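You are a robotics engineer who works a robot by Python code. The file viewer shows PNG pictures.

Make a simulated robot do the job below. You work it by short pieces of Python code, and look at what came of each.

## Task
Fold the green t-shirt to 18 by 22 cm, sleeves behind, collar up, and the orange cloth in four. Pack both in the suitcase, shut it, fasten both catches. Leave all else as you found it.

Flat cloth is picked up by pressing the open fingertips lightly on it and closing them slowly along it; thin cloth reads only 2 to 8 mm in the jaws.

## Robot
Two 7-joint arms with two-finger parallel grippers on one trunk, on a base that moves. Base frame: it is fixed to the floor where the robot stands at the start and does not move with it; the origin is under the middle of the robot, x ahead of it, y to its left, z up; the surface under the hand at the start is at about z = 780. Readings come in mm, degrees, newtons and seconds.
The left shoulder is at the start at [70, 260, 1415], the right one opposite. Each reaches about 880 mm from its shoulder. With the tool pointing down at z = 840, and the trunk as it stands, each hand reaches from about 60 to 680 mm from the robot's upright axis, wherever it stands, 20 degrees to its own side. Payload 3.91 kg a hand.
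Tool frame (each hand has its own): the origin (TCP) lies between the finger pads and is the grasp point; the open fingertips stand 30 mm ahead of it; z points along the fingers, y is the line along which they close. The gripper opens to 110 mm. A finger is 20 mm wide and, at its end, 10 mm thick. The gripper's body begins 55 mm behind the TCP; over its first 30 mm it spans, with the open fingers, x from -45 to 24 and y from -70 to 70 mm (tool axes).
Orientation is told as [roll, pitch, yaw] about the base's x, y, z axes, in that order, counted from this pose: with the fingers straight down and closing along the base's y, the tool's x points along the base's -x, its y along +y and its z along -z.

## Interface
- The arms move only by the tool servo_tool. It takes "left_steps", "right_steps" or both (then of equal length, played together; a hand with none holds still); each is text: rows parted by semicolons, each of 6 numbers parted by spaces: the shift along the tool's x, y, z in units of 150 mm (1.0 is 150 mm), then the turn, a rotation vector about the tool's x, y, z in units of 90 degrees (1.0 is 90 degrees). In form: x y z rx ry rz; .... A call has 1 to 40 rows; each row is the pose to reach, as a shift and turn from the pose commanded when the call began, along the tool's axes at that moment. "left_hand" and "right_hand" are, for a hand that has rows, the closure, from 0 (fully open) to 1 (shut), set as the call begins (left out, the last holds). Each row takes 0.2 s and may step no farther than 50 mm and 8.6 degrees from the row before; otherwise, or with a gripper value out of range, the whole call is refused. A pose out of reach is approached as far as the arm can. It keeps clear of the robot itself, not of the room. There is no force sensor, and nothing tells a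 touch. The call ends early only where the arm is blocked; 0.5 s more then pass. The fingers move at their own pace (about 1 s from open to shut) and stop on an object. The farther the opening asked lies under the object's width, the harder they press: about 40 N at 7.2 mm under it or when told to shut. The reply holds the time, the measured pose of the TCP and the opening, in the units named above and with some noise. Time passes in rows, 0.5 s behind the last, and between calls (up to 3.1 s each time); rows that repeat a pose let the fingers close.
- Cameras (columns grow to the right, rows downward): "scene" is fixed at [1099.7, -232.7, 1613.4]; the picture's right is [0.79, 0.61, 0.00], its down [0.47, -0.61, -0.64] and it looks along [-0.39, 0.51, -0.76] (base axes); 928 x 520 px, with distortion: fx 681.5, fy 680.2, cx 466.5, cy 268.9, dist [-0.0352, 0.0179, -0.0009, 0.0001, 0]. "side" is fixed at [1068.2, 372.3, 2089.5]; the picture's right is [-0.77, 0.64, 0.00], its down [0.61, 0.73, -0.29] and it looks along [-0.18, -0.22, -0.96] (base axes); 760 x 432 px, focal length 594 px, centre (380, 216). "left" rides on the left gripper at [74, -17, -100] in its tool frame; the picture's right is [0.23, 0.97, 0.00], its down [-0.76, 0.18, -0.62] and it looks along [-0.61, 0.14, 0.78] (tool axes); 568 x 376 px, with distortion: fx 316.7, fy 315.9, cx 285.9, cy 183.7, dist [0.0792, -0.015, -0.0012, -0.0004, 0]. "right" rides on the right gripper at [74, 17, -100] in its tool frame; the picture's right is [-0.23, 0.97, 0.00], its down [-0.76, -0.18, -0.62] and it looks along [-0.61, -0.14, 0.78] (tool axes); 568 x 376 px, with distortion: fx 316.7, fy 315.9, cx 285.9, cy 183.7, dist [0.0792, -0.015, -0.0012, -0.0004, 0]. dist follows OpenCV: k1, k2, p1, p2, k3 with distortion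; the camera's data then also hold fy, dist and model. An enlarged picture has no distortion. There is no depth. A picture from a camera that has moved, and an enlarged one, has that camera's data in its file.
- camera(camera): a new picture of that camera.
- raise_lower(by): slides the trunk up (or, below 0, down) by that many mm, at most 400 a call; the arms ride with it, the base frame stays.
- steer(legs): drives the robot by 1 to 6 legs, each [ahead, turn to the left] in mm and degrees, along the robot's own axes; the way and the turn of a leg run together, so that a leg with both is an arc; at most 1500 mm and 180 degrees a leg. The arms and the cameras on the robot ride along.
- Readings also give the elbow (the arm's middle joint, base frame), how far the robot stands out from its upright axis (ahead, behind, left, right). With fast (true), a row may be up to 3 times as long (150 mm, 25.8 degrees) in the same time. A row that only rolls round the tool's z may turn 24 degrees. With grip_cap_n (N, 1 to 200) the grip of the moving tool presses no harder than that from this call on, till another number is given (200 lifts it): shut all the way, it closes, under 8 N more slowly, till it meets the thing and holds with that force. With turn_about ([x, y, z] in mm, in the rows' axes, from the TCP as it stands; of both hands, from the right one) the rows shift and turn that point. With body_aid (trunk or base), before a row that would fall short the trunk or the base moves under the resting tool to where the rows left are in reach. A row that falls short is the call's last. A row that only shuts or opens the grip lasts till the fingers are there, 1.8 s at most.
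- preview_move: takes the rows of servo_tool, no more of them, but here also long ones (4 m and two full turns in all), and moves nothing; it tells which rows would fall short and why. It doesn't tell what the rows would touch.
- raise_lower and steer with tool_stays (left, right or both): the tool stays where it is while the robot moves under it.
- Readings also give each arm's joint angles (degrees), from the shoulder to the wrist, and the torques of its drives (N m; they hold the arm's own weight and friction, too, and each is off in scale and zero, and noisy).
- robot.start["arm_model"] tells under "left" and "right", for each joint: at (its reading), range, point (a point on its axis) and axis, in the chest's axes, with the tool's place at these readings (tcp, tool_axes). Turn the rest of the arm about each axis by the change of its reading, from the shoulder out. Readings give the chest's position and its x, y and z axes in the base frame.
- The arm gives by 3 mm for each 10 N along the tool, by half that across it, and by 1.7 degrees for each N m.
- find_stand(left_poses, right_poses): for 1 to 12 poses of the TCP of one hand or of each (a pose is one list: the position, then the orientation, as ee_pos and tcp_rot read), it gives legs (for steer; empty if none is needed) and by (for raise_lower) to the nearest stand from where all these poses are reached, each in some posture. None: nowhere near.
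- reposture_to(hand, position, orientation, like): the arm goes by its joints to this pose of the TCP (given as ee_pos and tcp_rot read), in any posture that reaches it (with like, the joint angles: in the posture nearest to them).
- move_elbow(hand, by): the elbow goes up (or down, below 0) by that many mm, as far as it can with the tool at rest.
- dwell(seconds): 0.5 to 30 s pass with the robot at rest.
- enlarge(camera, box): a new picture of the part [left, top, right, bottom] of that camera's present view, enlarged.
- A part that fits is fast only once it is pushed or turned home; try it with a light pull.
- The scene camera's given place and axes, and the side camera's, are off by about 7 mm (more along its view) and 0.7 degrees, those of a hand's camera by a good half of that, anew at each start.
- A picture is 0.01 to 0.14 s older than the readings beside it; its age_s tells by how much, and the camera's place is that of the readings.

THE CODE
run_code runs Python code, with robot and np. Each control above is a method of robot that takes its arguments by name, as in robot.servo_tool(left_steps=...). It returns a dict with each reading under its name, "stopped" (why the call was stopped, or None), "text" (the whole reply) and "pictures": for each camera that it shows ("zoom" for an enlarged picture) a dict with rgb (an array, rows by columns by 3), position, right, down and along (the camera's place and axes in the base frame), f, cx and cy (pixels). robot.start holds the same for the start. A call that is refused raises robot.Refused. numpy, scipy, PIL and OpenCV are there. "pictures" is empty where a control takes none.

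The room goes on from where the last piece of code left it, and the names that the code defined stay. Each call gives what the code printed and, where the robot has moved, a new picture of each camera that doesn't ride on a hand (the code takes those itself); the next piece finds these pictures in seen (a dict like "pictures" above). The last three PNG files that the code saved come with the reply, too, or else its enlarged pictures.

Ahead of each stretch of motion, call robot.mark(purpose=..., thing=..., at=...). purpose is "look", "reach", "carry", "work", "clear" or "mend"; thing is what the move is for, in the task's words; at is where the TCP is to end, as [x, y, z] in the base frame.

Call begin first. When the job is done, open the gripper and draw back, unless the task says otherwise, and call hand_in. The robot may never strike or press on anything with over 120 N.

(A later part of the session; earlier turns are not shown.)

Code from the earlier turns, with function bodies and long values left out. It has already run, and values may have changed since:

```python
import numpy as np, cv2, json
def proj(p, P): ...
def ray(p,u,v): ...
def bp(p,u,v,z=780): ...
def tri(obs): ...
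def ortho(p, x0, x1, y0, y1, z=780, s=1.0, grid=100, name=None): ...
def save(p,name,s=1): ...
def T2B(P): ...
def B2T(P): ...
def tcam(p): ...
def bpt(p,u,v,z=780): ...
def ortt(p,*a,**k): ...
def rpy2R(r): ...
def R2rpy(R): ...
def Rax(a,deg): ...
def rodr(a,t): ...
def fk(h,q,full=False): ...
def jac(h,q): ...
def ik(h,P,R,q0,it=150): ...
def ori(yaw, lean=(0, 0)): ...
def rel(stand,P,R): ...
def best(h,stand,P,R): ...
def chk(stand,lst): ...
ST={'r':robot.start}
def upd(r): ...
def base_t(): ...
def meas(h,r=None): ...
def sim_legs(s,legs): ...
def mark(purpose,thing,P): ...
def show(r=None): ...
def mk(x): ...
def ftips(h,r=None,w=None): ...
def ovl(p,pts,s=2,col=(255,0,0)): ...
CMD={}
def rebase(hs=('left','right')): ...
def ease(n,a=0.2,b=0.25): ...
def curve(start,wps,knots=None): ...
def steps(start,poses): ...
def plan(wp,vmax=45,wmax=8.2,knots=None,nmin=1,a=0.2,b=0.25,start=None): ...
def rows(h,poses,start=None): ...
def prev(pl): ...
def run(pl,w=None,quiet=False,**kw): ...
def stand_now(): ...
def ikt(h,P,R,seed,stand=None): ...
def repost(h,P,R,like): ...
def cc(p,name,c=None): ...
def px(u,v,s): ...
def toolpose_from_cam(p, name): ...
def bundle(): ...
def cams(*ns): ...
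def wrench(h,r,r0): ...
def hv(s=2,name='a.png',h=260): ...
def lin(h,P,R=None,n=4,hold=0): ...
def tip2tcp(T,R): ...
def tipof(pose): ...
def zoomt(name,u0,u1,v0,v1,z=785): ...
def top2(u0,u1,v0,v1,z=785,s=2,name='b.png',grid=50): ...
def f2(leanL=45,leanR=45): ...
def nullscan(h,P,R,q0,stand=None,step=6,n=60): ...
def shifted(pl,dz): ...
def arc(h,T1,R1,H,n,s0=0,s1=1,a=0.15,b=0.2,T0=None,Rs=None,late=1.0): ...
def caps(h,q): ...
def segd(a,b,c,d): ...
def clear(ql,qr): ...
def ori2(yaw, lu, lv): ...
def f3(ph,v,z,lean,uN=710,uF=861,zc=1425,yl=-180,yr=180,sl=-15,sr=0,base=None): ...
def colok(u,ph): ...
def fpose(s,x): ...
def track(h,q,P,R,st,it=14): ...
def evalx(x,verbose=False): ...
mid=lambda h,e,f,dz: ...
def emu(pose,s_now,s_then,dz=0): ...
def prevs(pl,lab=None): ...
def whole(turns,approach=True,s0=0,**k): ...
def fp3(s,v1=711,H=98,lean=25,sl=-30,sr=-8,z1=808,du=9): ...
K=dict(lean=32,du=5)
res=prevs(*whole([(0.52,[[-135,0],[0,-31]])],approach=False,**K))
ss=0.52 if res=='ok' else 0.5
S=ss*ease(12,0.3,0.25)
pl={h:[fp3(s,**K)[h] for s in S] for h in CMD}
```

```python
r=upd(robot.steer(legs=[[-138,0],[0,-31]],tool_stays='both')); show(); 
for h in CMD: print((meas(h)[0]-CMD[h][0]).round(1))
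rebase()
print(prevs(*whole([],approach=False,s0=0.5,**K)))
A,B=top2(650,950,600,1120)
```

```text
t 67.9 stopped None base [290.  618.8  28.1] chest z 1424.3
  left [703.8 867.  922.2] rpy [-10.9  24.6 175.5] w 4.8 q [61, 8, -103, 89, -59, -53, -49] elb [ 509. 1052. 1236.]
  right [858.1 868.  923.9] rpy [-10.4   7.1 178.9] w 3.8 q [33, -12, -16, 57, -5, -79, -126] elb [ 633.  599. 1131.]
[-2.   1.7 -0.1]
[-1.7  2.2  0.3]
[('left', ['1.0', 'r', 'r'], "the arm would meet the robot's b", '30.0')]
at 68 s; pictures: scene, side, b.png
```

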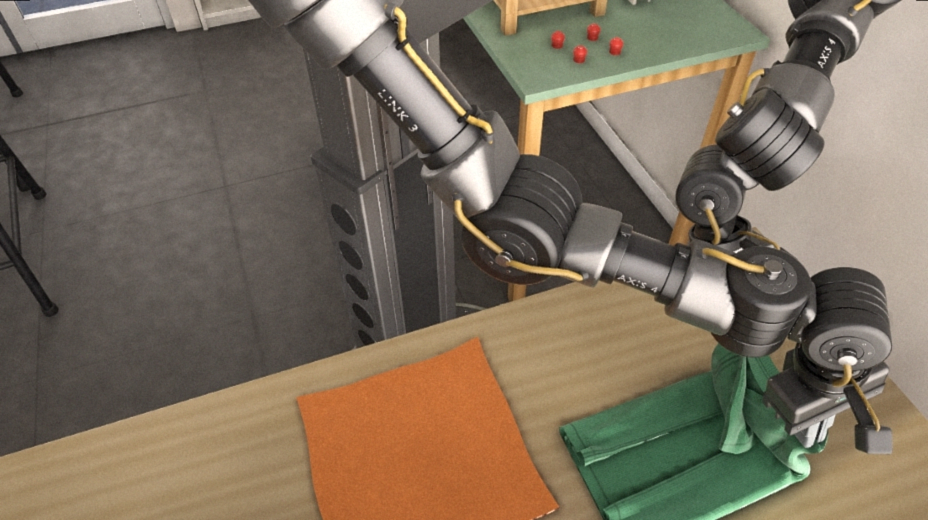

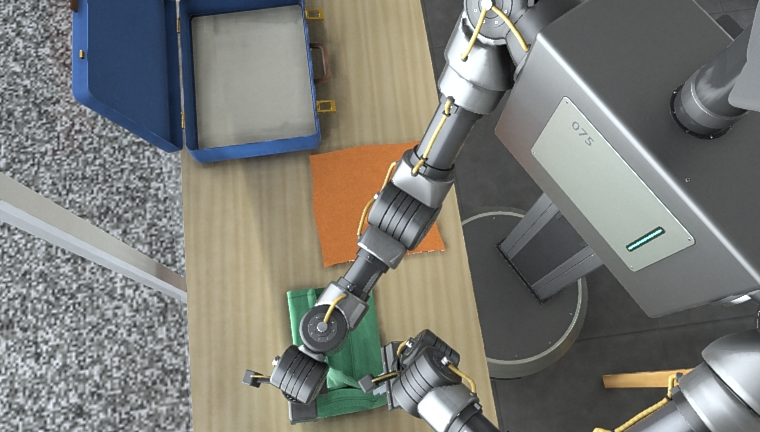

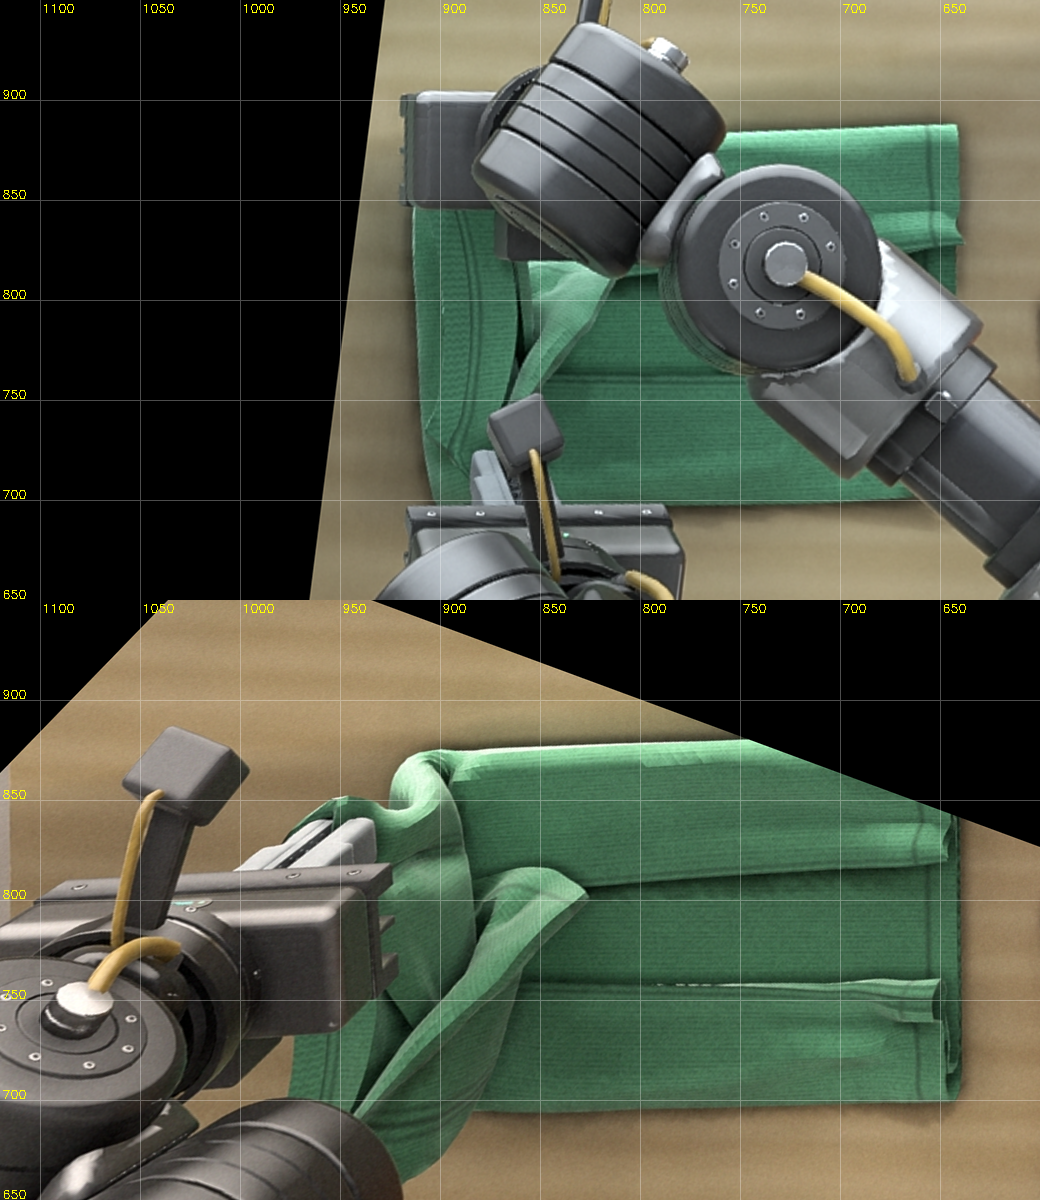

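```python
print(ST['r']['text'][:300])
for t in ([(0.8,[[0,-14]])],[(0.85,[[0,-15]])],[(0.85,[[0,-18]])],[(0.88,[[0,-16]])],[(0.85,[[20,-16]])]):
    print(t,prevs(*whole(t,approach=False,s0=0.5,**K)))
```

```text
clock: 67.9
left_ee_pos: [1056.3, 362.3, 922.2]
left_tcp_rot: [-10.9, 24.6, 143.5]
left_width: 4.8
left_joint angles: [61.2, 7.9, -103.0, 88.9, -58.8, -53.0, -49.2]
left_joint torques: [16.92, -0.91, 5.47, 2.37, 0.39, -0.37, -0.14]
left_elbow: [989.0, 622.0, 1236.0]
right_ee_pos: [1187.7, 281.4, 923
[(0.8, [[0, -14]])] ok
[(0.85, [[0, -15]])] ok
[(0.85, [[0, -18]])] ok
[(0.88, [[0, -16]])] ok
[(0.85, [[20, -16]])] ok
at 68 s; pictures: scene, side
```

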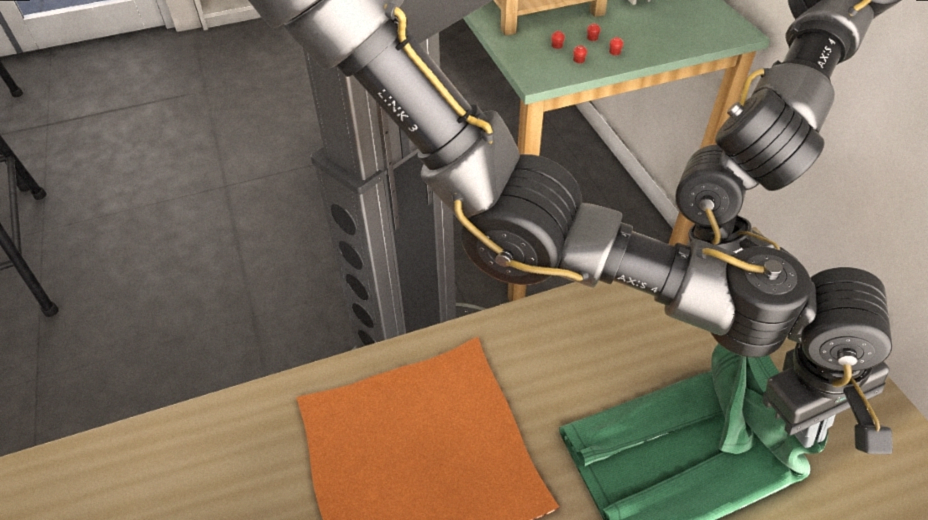

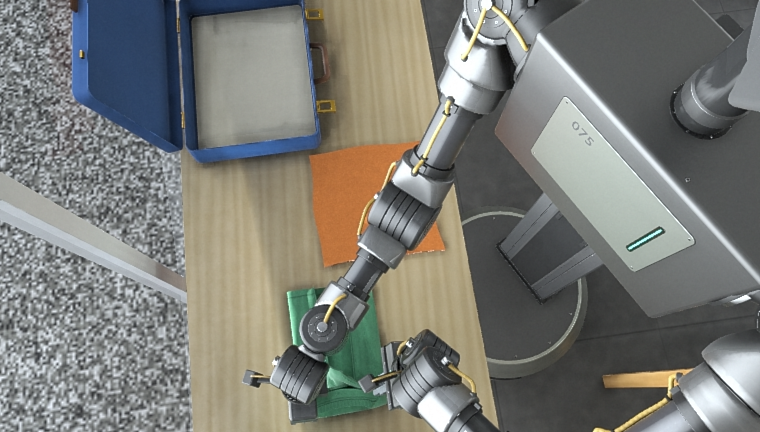

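```python
S=0.5+(0.88-0.5)*ease(9,0.2,0.25)
pl={h:[fp3(s,**K)[h] for s in S] for h in CMD}
print(prevs(pl))
r=run(pl); a,b=hv()
A,B=top2(650,950,600,1000,s=2.5)
print(prevs(*whole([(0.8801,[[0,-16]])],approach=False,s0=0.88,**K)))
```

```text
ok
t 71.8 stopped None base [290.  618.8  28.1] chest z 1424.0
  left [705.9 729.3 869.3] rpy [-29.1  25.7 166.3] w 4.6 q [39, -10, -97, 68, -29, -83, -92] elb [ 476.  900. 1137.]
  right [861.4 727.5 871.5] rpy [-26.2   7.  176.8] w 3.8 q [15, -9, 17, 76, -34, -71, -133] elb [ 562.  524. 1070.]
   err left [-0.   1.1  0.3] tq [12.33, -6.95, 3.57, 4.35, 0.61, -0.39, -0.15]
   err right [ 0.   0.7 -0.2] tq [14.41, -1.95, -1.49, 8.35, -0.35, 0.3, -0.08]
ok
at 72 s; pictures: scene, side, a.png, b.png
```

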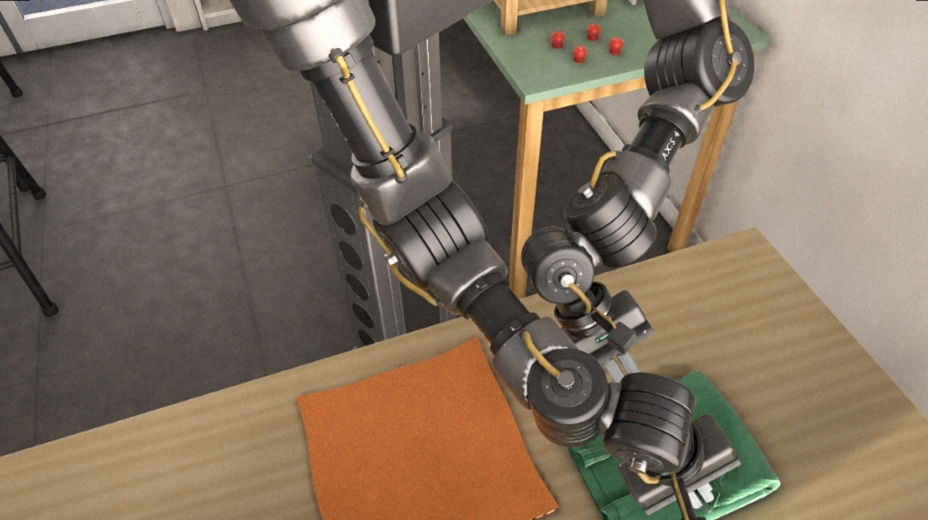

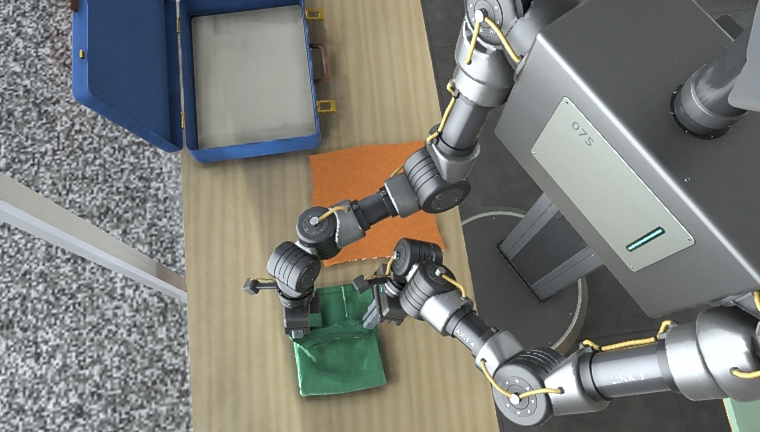

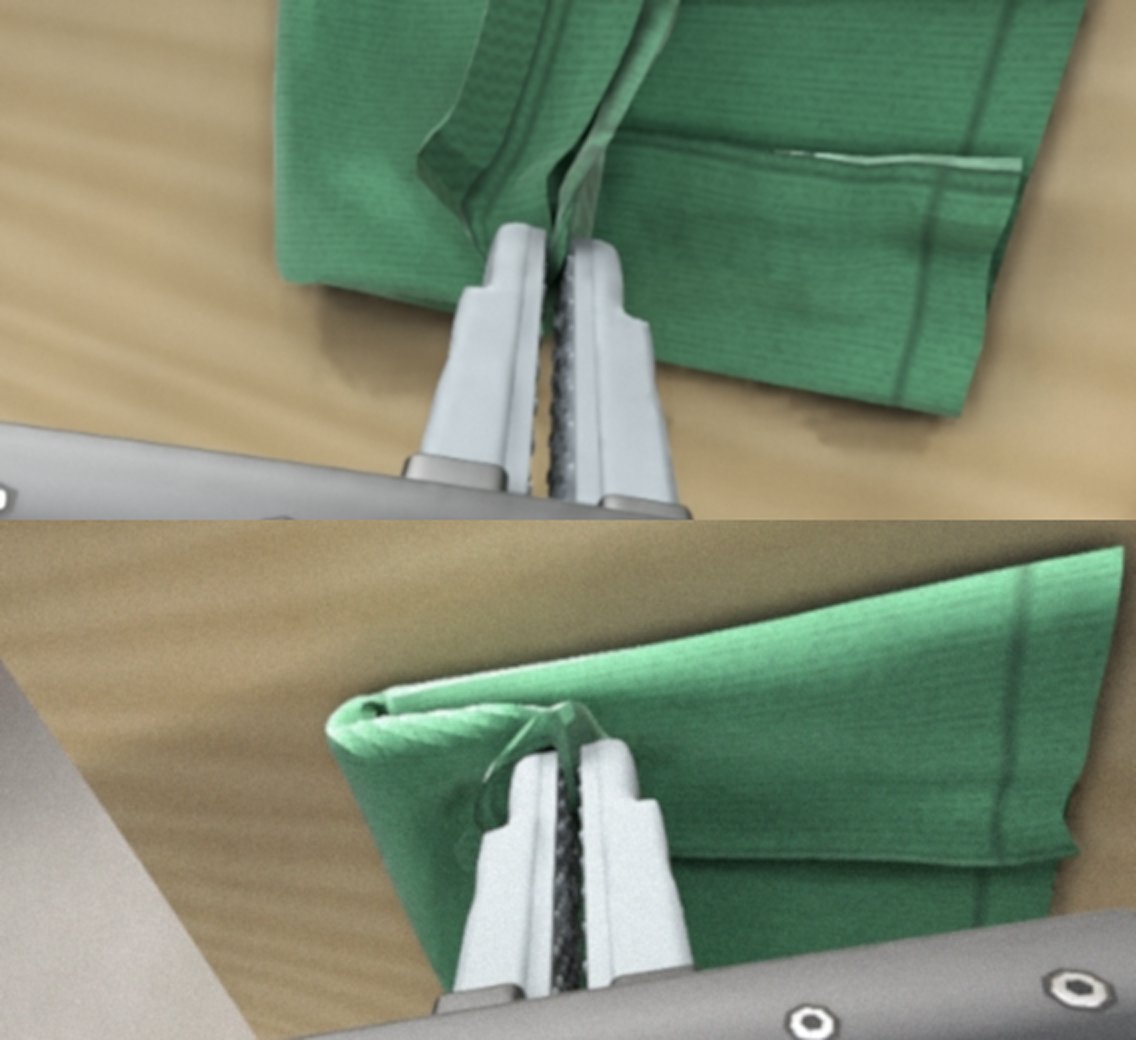

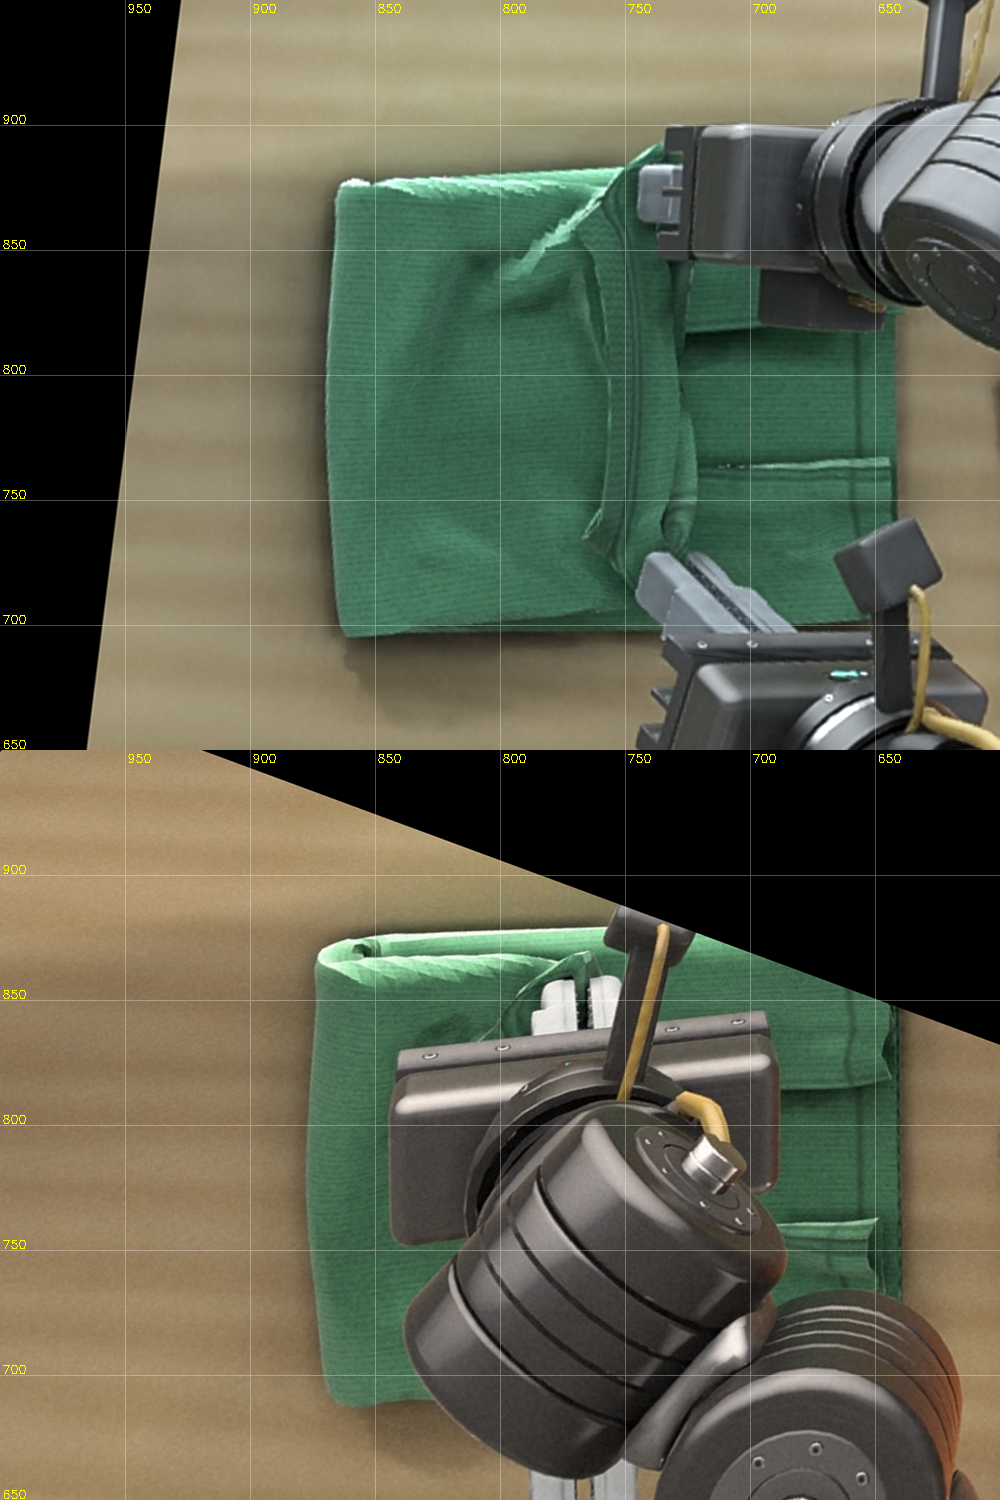

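```python
r=upd(robot.steer(legs=[[0,-16]],tool_stays='both')); show(); rebase()
K['v1']=713; K['z1']=806
S=0.88+0.12*ease(5,0,0.4)
pl={h:[fp3(s,**K)[h] for s in S] for h in CMD}
res=prevs(pl); print(res)
if res=='ok':
    r=run(pl); a,b=hv()
    A,B=top2(650,950,600,950,s=2.5)
```

```text
t 73.4 stopped None base [290.9 615.4  25.4] chest z 1424.0
  left [706.1 728.4 869.1] rpy [-29.   25.8 166.4] w 4.6 q [39, -7, -95, 70, -30, -85, -91] elb [ 484.  906. 1132.]
  right [862.2 726.4 871.2] rpy [-26.2   7.1 176.4] w 3.8 q [17, -9, 12, 73, -32, -70, -132] elb [ 564.  516. 1074.]
[('left', [3, 4, 5], "the arm would meet the robot's b", '4.0')]
at 73 s; pictures: scene, side
```

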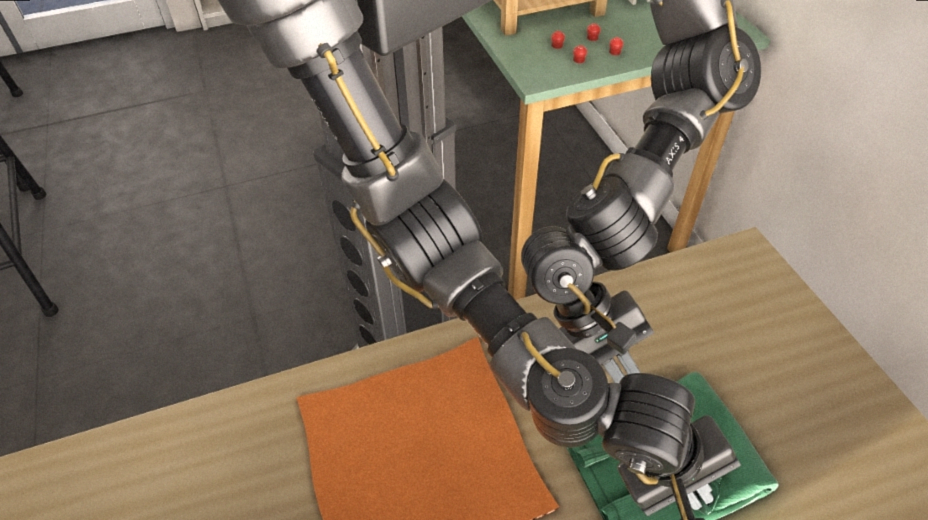

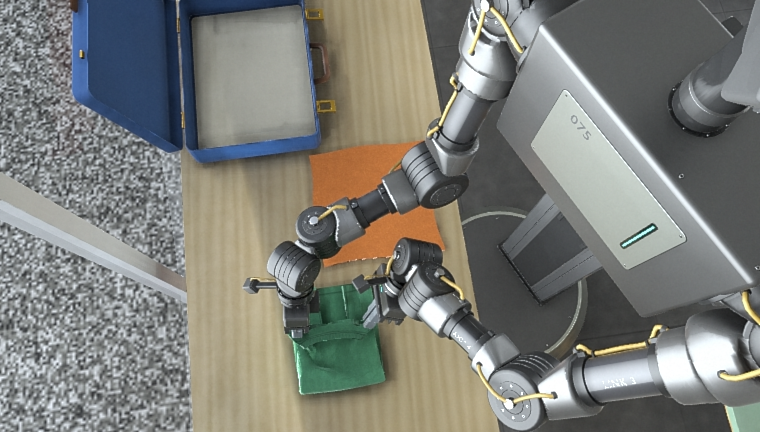

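```python
print(ST['r']['text'][-500:])
for h in('right','left'):
    print(h)
    for q,mg,e in nullscan(h,*CMD[h],ST['r'][h+'_joint angles'],step=14,n=20): print('   ',q.round(),round(mg),e.round())
```

```text
.2]
right_tcp_rot: [-26.2, 7.1, 144.4]
right_width: 3.8
right_joint angles: [16.9, -9.4, 12.2, 72.7, -31.9, -70.0, -132.2]
right_joint torques: [14.8, -2.99, -1.47, 8.96, -0.49, 0.37, -0.18]
right_elbow: [752.0, 139.0, 1074.0]
trunk travel left (down, up): [-934.0, 6.0]
robot x, y, heading: [572.8, 367.8, -6.6]
stands out: [610.0, 280.0, 320.0, 330.0]
chest position: [571.1, 367.5, 1424.0]
chest axes: [[0.9925, -0.1222, -0.0002], [0.1222, 0.9925, 0.0004], [0.0001, -0.0004, 1.0]]
cut short: leg 1
right
    [  79.    9. -157.   76.    3.  -10.   11.] -10 [ 433. -309. 1326.]
    [  77.   14. -147.   76.   -3.  -10.    4.] 0 [ 426. -333. 1314.]
    [  74.   17. -138.   76.   -9.  -11.   -3.] 9 [ 416. -354. 1300.]
    [  70.   21. -128.   75.  -15.  -12.  -10.] 19 [ 405. -371. 1283.]
    [  66.   23. -118.   75.  -20.  -13.  -16.] 29 [ 392. -385. 1265.]
    [  62.   25. -108.   74.  -25.  -15.  -23.] 39 [ 378. -394. 1246.]
    [ 57.  26. -98.  74. -30. -18. -29.] 49 [ 363. -400. 1227.]
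    [ 52.  27. -88.  73. -35. -21. -35.] 49 [ 348. -402. 1208.]
    [ 47.  26. -78.  72. -39. -24. -41.] 45 [ 332. -401. 1188.]
    [ 42.  25. -68.  72. -42. -27. -48.] 42 [ 316. -396. 1169.]
    [ 38.  24. -58.  71. -45. -31. -54.] 39 [ 301. -388. 1151.]
    [ 33.  21. -48.  70. -48. -36. -61.] 36 [ 286. -376. 1134.]
    [ 30.  18. -38.  70. -50. -40. -68.] 34 [ 271. -361. 1118.]
    [ 26.  15. -28.  70. -51. -45. -76.] 33 [ 258. -343. 1105.]
    [ 23.  11. -19.  70. -51. -50. -84.] 33 [ 245. -322. 1093.]
    [ 21.   7. -11.  70. -51. -55. -92.] 30 [ 234. -299. 1084.]
    [  19.    2.   -3.   70.  -48.  -60. -102.] 25 [ 224. -275. 1077.]
    [  18.   -2.    3.   71.  -44.  -64. -111.] 21 [ 216. -251. 1074.]
    [  17.   -6.    9.   72.  -39.  -68. -122.] 17 [ 209. -227. 1072.]
    [  16.   -9.   13.   73.  -32.  -70. -132.] 14 [ 204. -206. 1073.]
    [  16.  -13.   16.   74.  -25.  -72. -143.] 10 [ 202. -186. 1076.]
    [  16.  -15.   18.   75.  -16.  -73. -153.] 8 [ 201. -169. 1080.]
    [  17.  -18.   20.   76.   -7.  -74. -163.] 5 [ 202. -153. 1085.]
    [  18.  -20.   22.   76.    1.  -74. -174.] -2 [ 206. -139. 1091.]
    [  19.  -23.   25.   76.   10.  -74. -184.] -12 [ 211. -126. 1098.]
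left
    [  25.  -11.  -94.   63.   58.  -77. -176.] -4 [ 222.  157. 1092.]
    [  28.   -9.  -98.   65.   50.  -81. -166.] 6 [ 238.  167. 1096.]
    [  30.   -8.  -99.   68.   42.  -83. -156.] 15 [ 251.  176. 1101.]
    [  32.   -7. -100.   70.   32.  -84. -147.] 16 [ 261.  183. 1105.]
    [  33.   -6.  -99.   71.   22.  -85. -137.] 17 [ 270.  188. 1109.]
    [  34.   -6.  -99.   72.   12.  -86. -128.] 17 [ 277.  191. 1113.]
    [  35.   -6.  -98.   72.    1.  -86. -119.] 17 [ 283.  192. 1117.]
    [  36.   -6.  -97.   72.   -9.  -86. -109.] 17 [ 289.  190. 1122.]
    [  37.   -7.  -96.   71.  -19.  -85. -100.] 16 [ 294.  186. 1127.]
    [ 39.  -8. -95.  70. -29. -85. -91.] 15 [ 299.  179. 1132.]
    [ 40.  -9. -96.  68. -39. -83. -81.] 14 [ 304.  170. 1139.]
    [ 42. -11. -97.  66. -48. -81. -71.] 12 [ 310.  159. 1148.]
    [  44.  -13. -100.   64.  -56.  -78.  -61.] 10 [ 316.  145. 1159.]
    [  46.  -15. -104.   62.  -62.  -74.  -52.] 8 [ 322.  130. 1172.]
    [  49.  -18. -110.   60.  -66.  -68.  -43.] 5 [ 328.  114. 1187.]
    [  52.  -21. -117.   59.  -69.  -62.  -34.] 2 [ 332.   97. 1203.]
    [  55.  -25. -125.   59.  -69.  -54.  -27.] -2 [ 333.   79. 1219.]
    [  58.  -28. -134.   59.  -69.  -47.  -20.] -5 [ 332.   62. 1235.]
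at 73 s; pictures: none, as the robot has not moved
```

```python
r=upd(robot.move_elbow(hand='right',by=90)); show(); print(r['text'][-200:])
```

```text
t 75.6 stopped None base [290.9 615.4  25.4] chest z 1423.9
  left [706.2 728.5 869.1] rpy [-28.9  25.8 166.4] w 4.6 q [39, -7, -95, 70, -30, -85, -91] elb [ 484.  906. 1132.]
  right [861.6 726.4 870.4] rpy [-26.2   7.  176.4] w 3.8 q [41, 24, -64, 71, -43, -28, -51] elb [ 738.  394. 1163.]
heading: [572.8, 367.8, -6.6]
stands out: [610.0, 280.0, 320.0, 470.0]
chest position: [571.4, 367.8, 1423.9]
chest axes: [[0.9925, -0.1219, -0.0004], [0.1219, 0.9925, 0.0001], [0.0004, -0.0002, 1.0]]
at 76 s; pictures: scene, side
```

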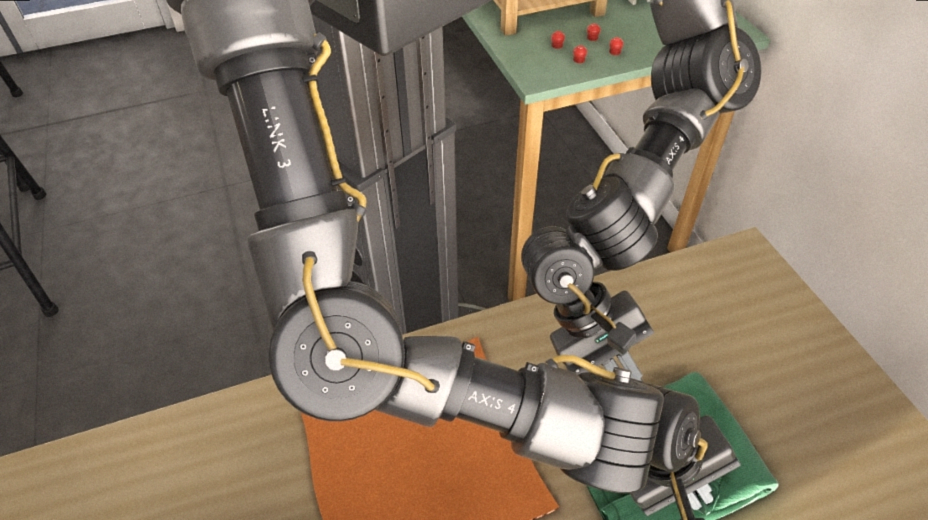

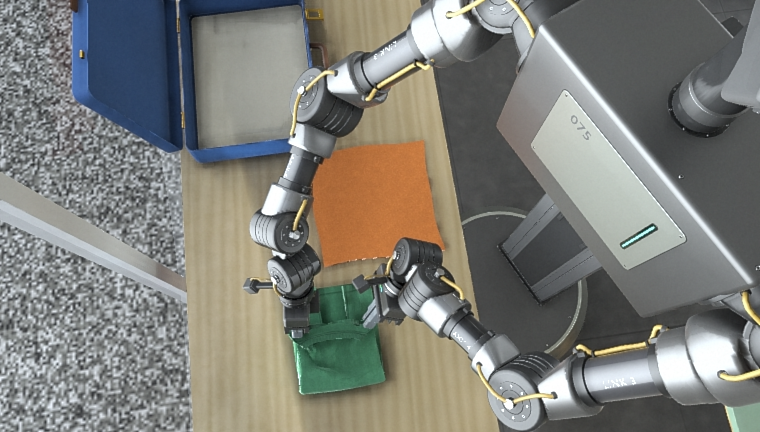

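```python
print(prevs(*whole([(0.8801,[[0,-15]])],approach=False,s0=0.88,**K)))
r=upd(robot.steer(legs=[[0,-15]],tool_stays='both')); show(); rebase()
pl={h:[fp3(s,**K)[h] for s in S] for h in CMD}
res=prevs(pl); print(res)
if res=='ok':
    r=run(pl); a,b=hv()
    A,B=top2(650,950,600,950,s=2.5)
```

```text
ok
t 78.8 stopped None base [289.9 619.3  10.1] chest z 1424.0
  left [705.5 729.5 869. ] rpy [-29.1  25.7 166.4] w 4.6 q [34, 6, -85, 83, -31, -94, -87] elb [ 519.  930. 1109.]
  right [861.7 728.1 871.3] rpy [-26.    7.2 176.5] w 3.8 q [49, 3, -70, 47, -44, -22, -62] elb [ 690.  432. 1182.]
ok
t 80.3 stopped None base [289.9 619.3  10.2] chest z 1424.0
  left [706.1 699.9 828.8] rpy [-35.8  24.9 163.2] w 4.6 q [35, -4, -95, 65, -27, -90, -84] elb [ 533.  867. 1116.]
  right [861.3 697.8 831.4] rpy [-32.    6.7 175.9] w 3.8 q [45, 6, -71, 42, -37, -11, -69] elb [ 676.  412. 1163.]
   err left [0.1 0.7 0.8] tq [10.95, -4.96, 3.1, 5.2, 0.4, -0.5, -0.16]
   err right [-0.5  0.5  0.2] tq [19.73, -2.02, 4.37, 5.38, 0.69, 0.22, -0.02]
at 80 s; pictures: scene, side, a.png, b.png
```

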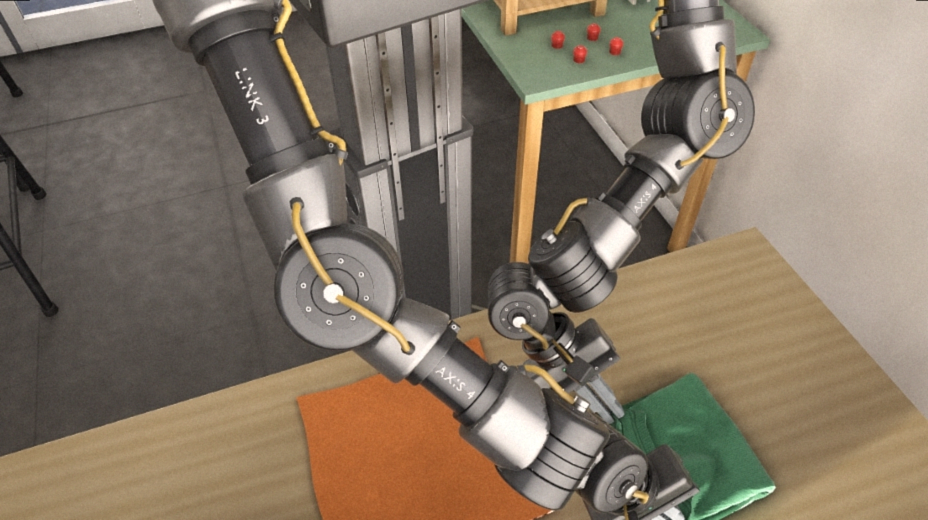

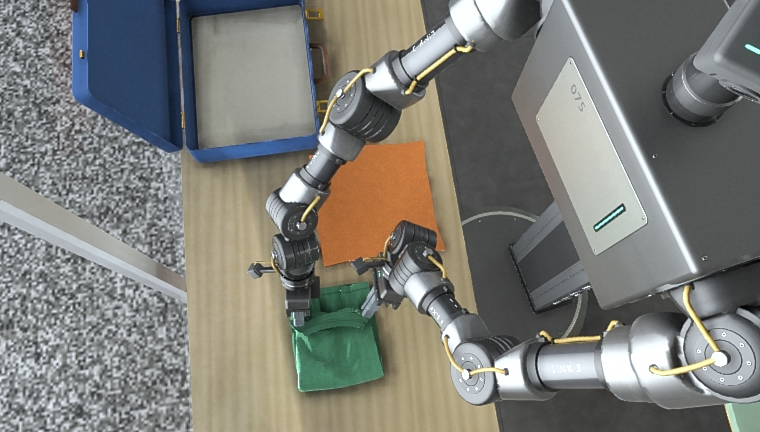

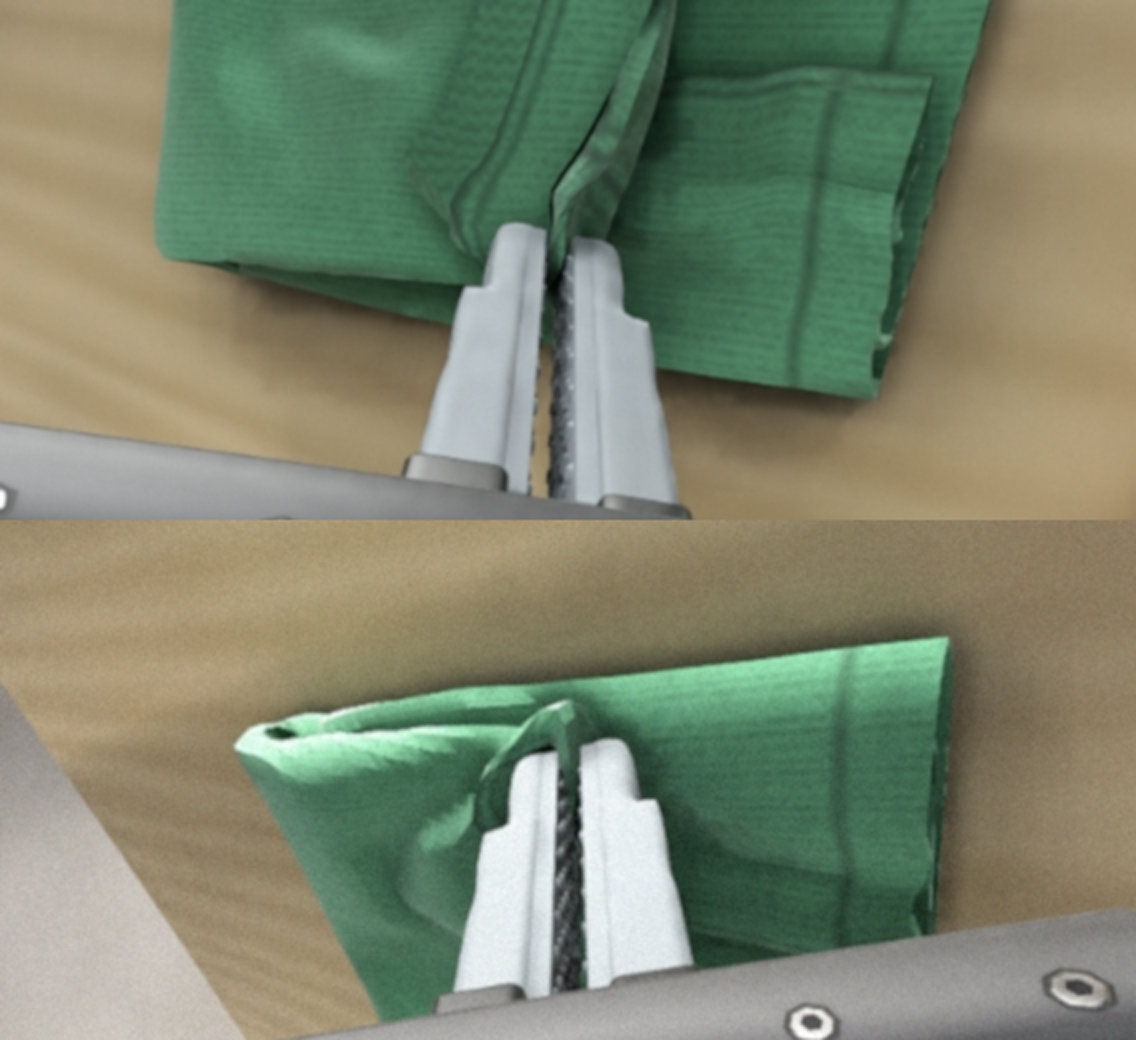

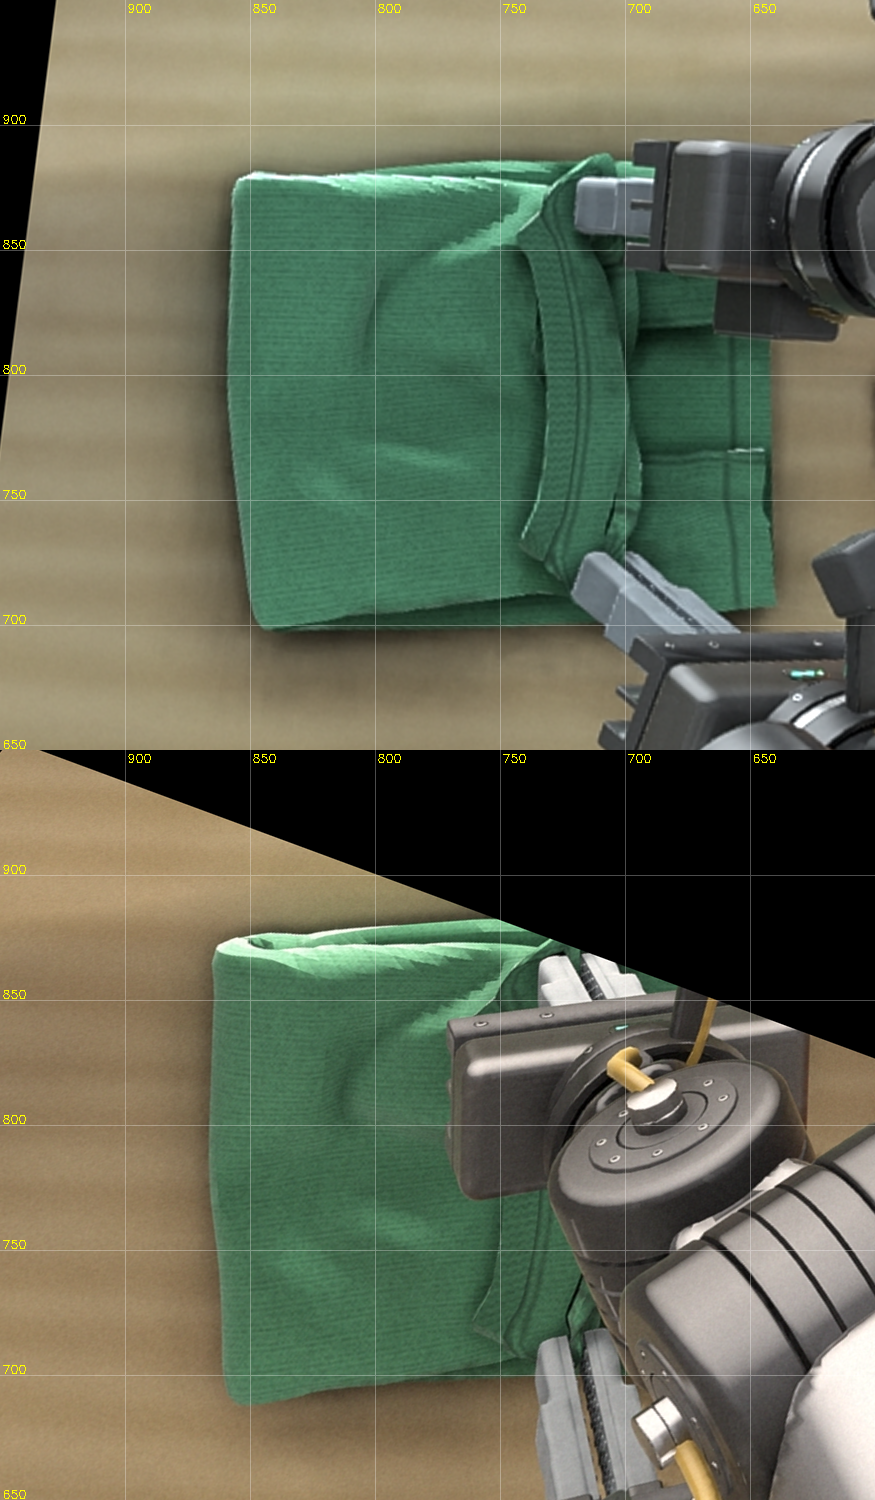

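```python
TL=tipof(CMD['left']);TR=tipof(CMD['right'])
seq=[(1,2,-27,-29),(3,2,-19,-27),(5,1,-11,-25),(6,1,-4,-23)]
pl={'left':[tip2tcp(TL+[0,dv,dz],ori2(-180,sl,ln)) for dv,dz,ln,sl in seq],'right':[tip2tcp(TR+[0,dv,dz-1],ori2(180,-8,ln)) for dv,dz,ln,sl in seq]}
res=prevs(pl); print(res,[steps(CMD[h],pl[h]) for h in pl])
if res=='ok':
    mark('clear','green t-shirt',pl['left'][-1][0])
    r=run(pl,w=26); a,b=hv()
    A,B=top2(650,950,600,950,s=2.5)
```

```text
ok [(np.float64(5.620144189176617), np.float64(8.24581707598974)), (np.float64(6.036462817389281), np.float64(8.000000000000005))]
t 81.9 stopped None base [289.9 619.3  10.2] chest z 1424.5
  left [709.5 716.9 834.3] rpy [ -4.3  22.8 178.3] w 25.6 q [32, 11, -78, 82, -32, -70, -83] elb [ 505.  960. 1106.]
  right [861.6 716.1 835.4] rpy [ -4.    7.8 179.3] w 25.6 q [52, -17, -56, 7, -37, -38, -90] elb [ 665.  555. 1220.]
   err left [ 0.2 -0.2 -0.2] tq [12.08, -1.03, 3.66, 5.52, 0.67, -0.41, -0.15]
   err right [-0.3 -0.9 -0.2] tq [20.86, -6.03, 0.75, 4.65, 0.13, 0.07, -0.03]
at 82 s; pictures: scene, side, a.png, b.png
```

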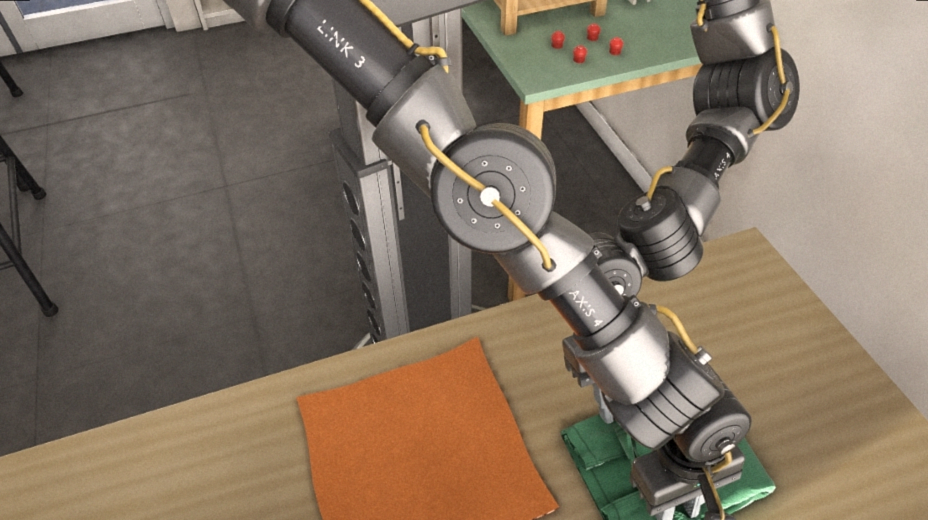

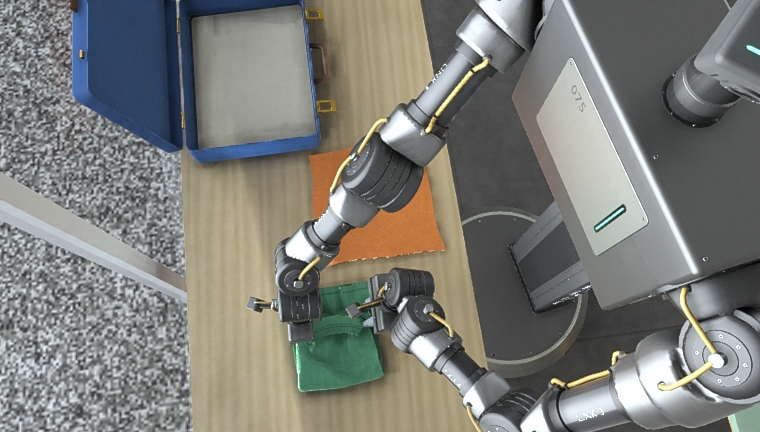

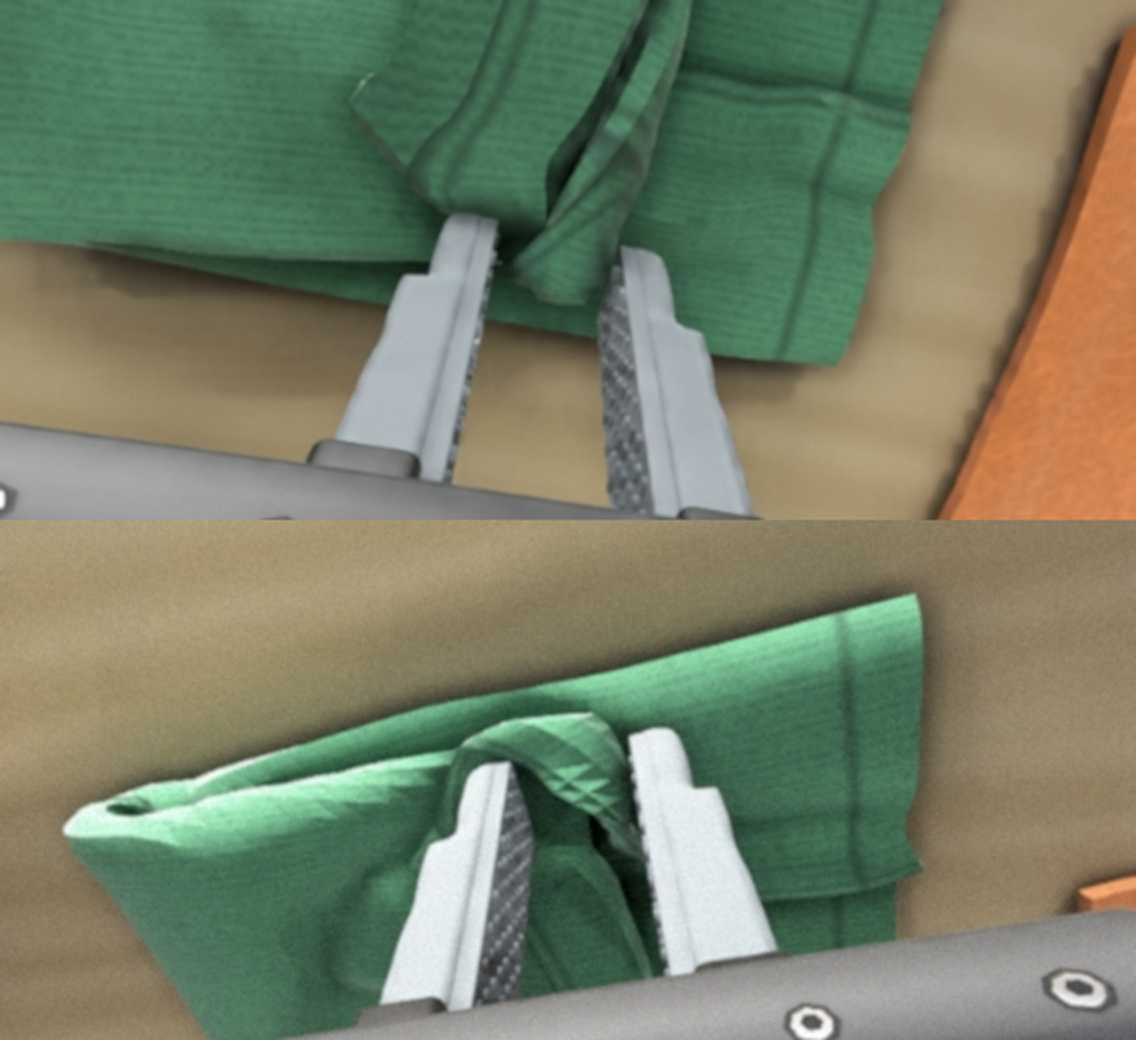

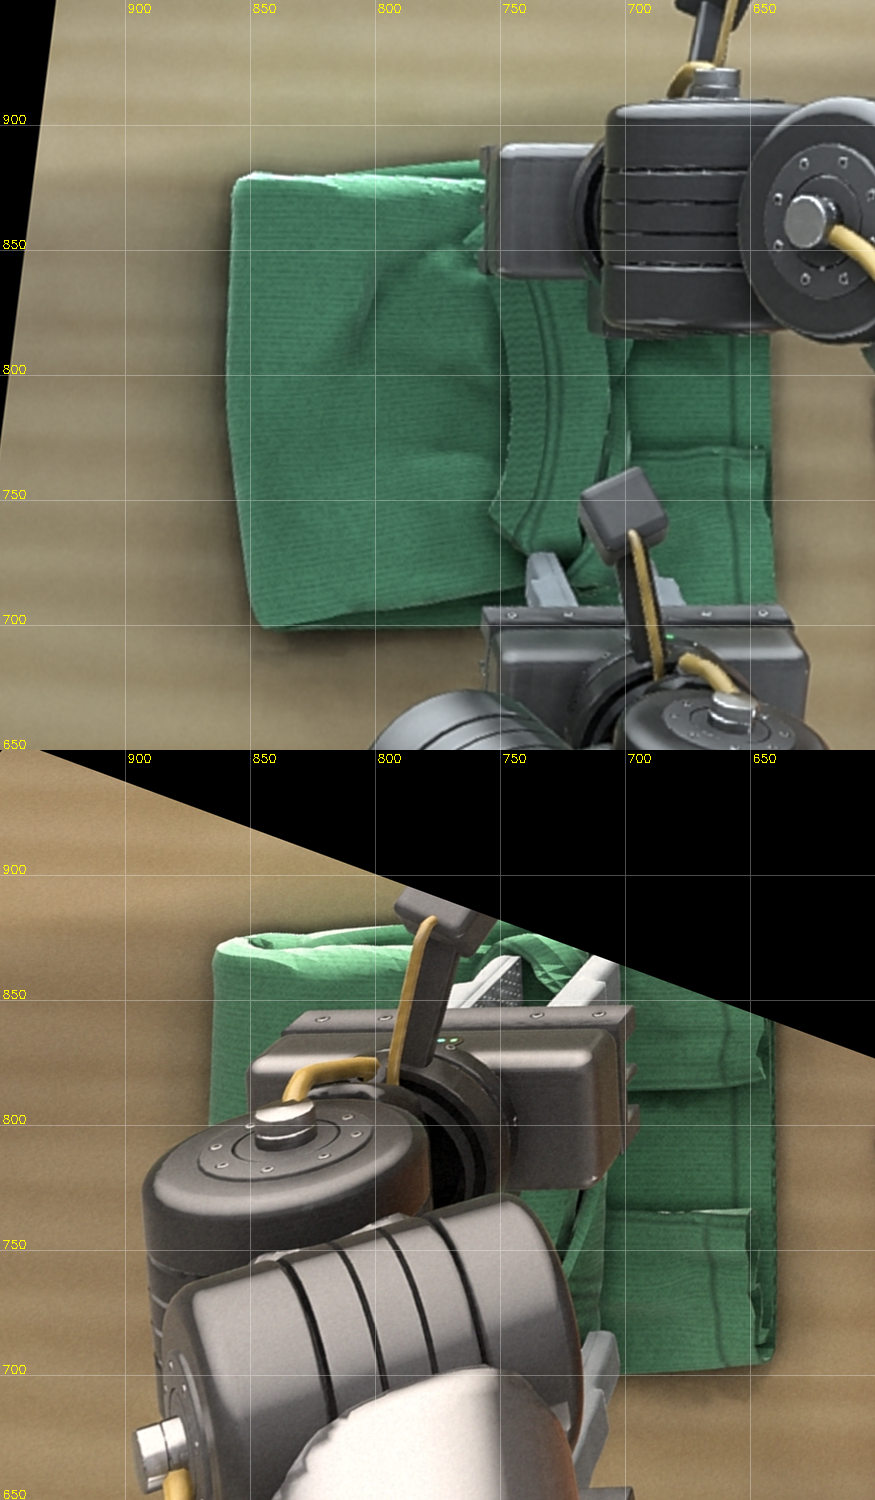

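```python
TL=tipof(CMD['left']);TR=tipof(CMD['right'])
pl={'left':[tip2tcp(TL+[0,0,dz],ori2(-180,-23,-4)) for dz in(8,14,16)],'right':[tip2tcp(TR+[0,0,dz],ori2(180,-10,-4)) for dz in(8,14,16)]}
res=prevs(pl); print(res)
mark('work','green t-shirt',pl['left'][-1][0])
r=run(pl); 
a,b=hv()
A,B=top2(650,950,600,950,s=2.5)
```

```text
ok
t 83.1 stopped None base [289.9 619.3  10.2] chest z 1424.5
  left [709.4 717.9 850.1] rpy [ -4.3  22.8 178.3] w 25.6 q [30, 11, -74, 85, -36, -73, -82] elb [ 499.  962. 1104.]
  right [861.  717.3 851.2] rpy [ -4.2  10.  179.2] w 25.6 q [53, -11, -73, 24, -48, -35, -66] elb [ 679.  522. 1211.]
   err left [ 0.1  0.8 -0.4] tq [12.75, -1.93, 3.72, 5.5, 0.69, -0.26, -0.09]
   err right [ 0.2  0.3 -0.3] tq [20.13, -5.52, 3.29, 4.03, 0.46, -0.01, -0.03]
at 83 s; pictures: scene, side, a.png, b.png
```

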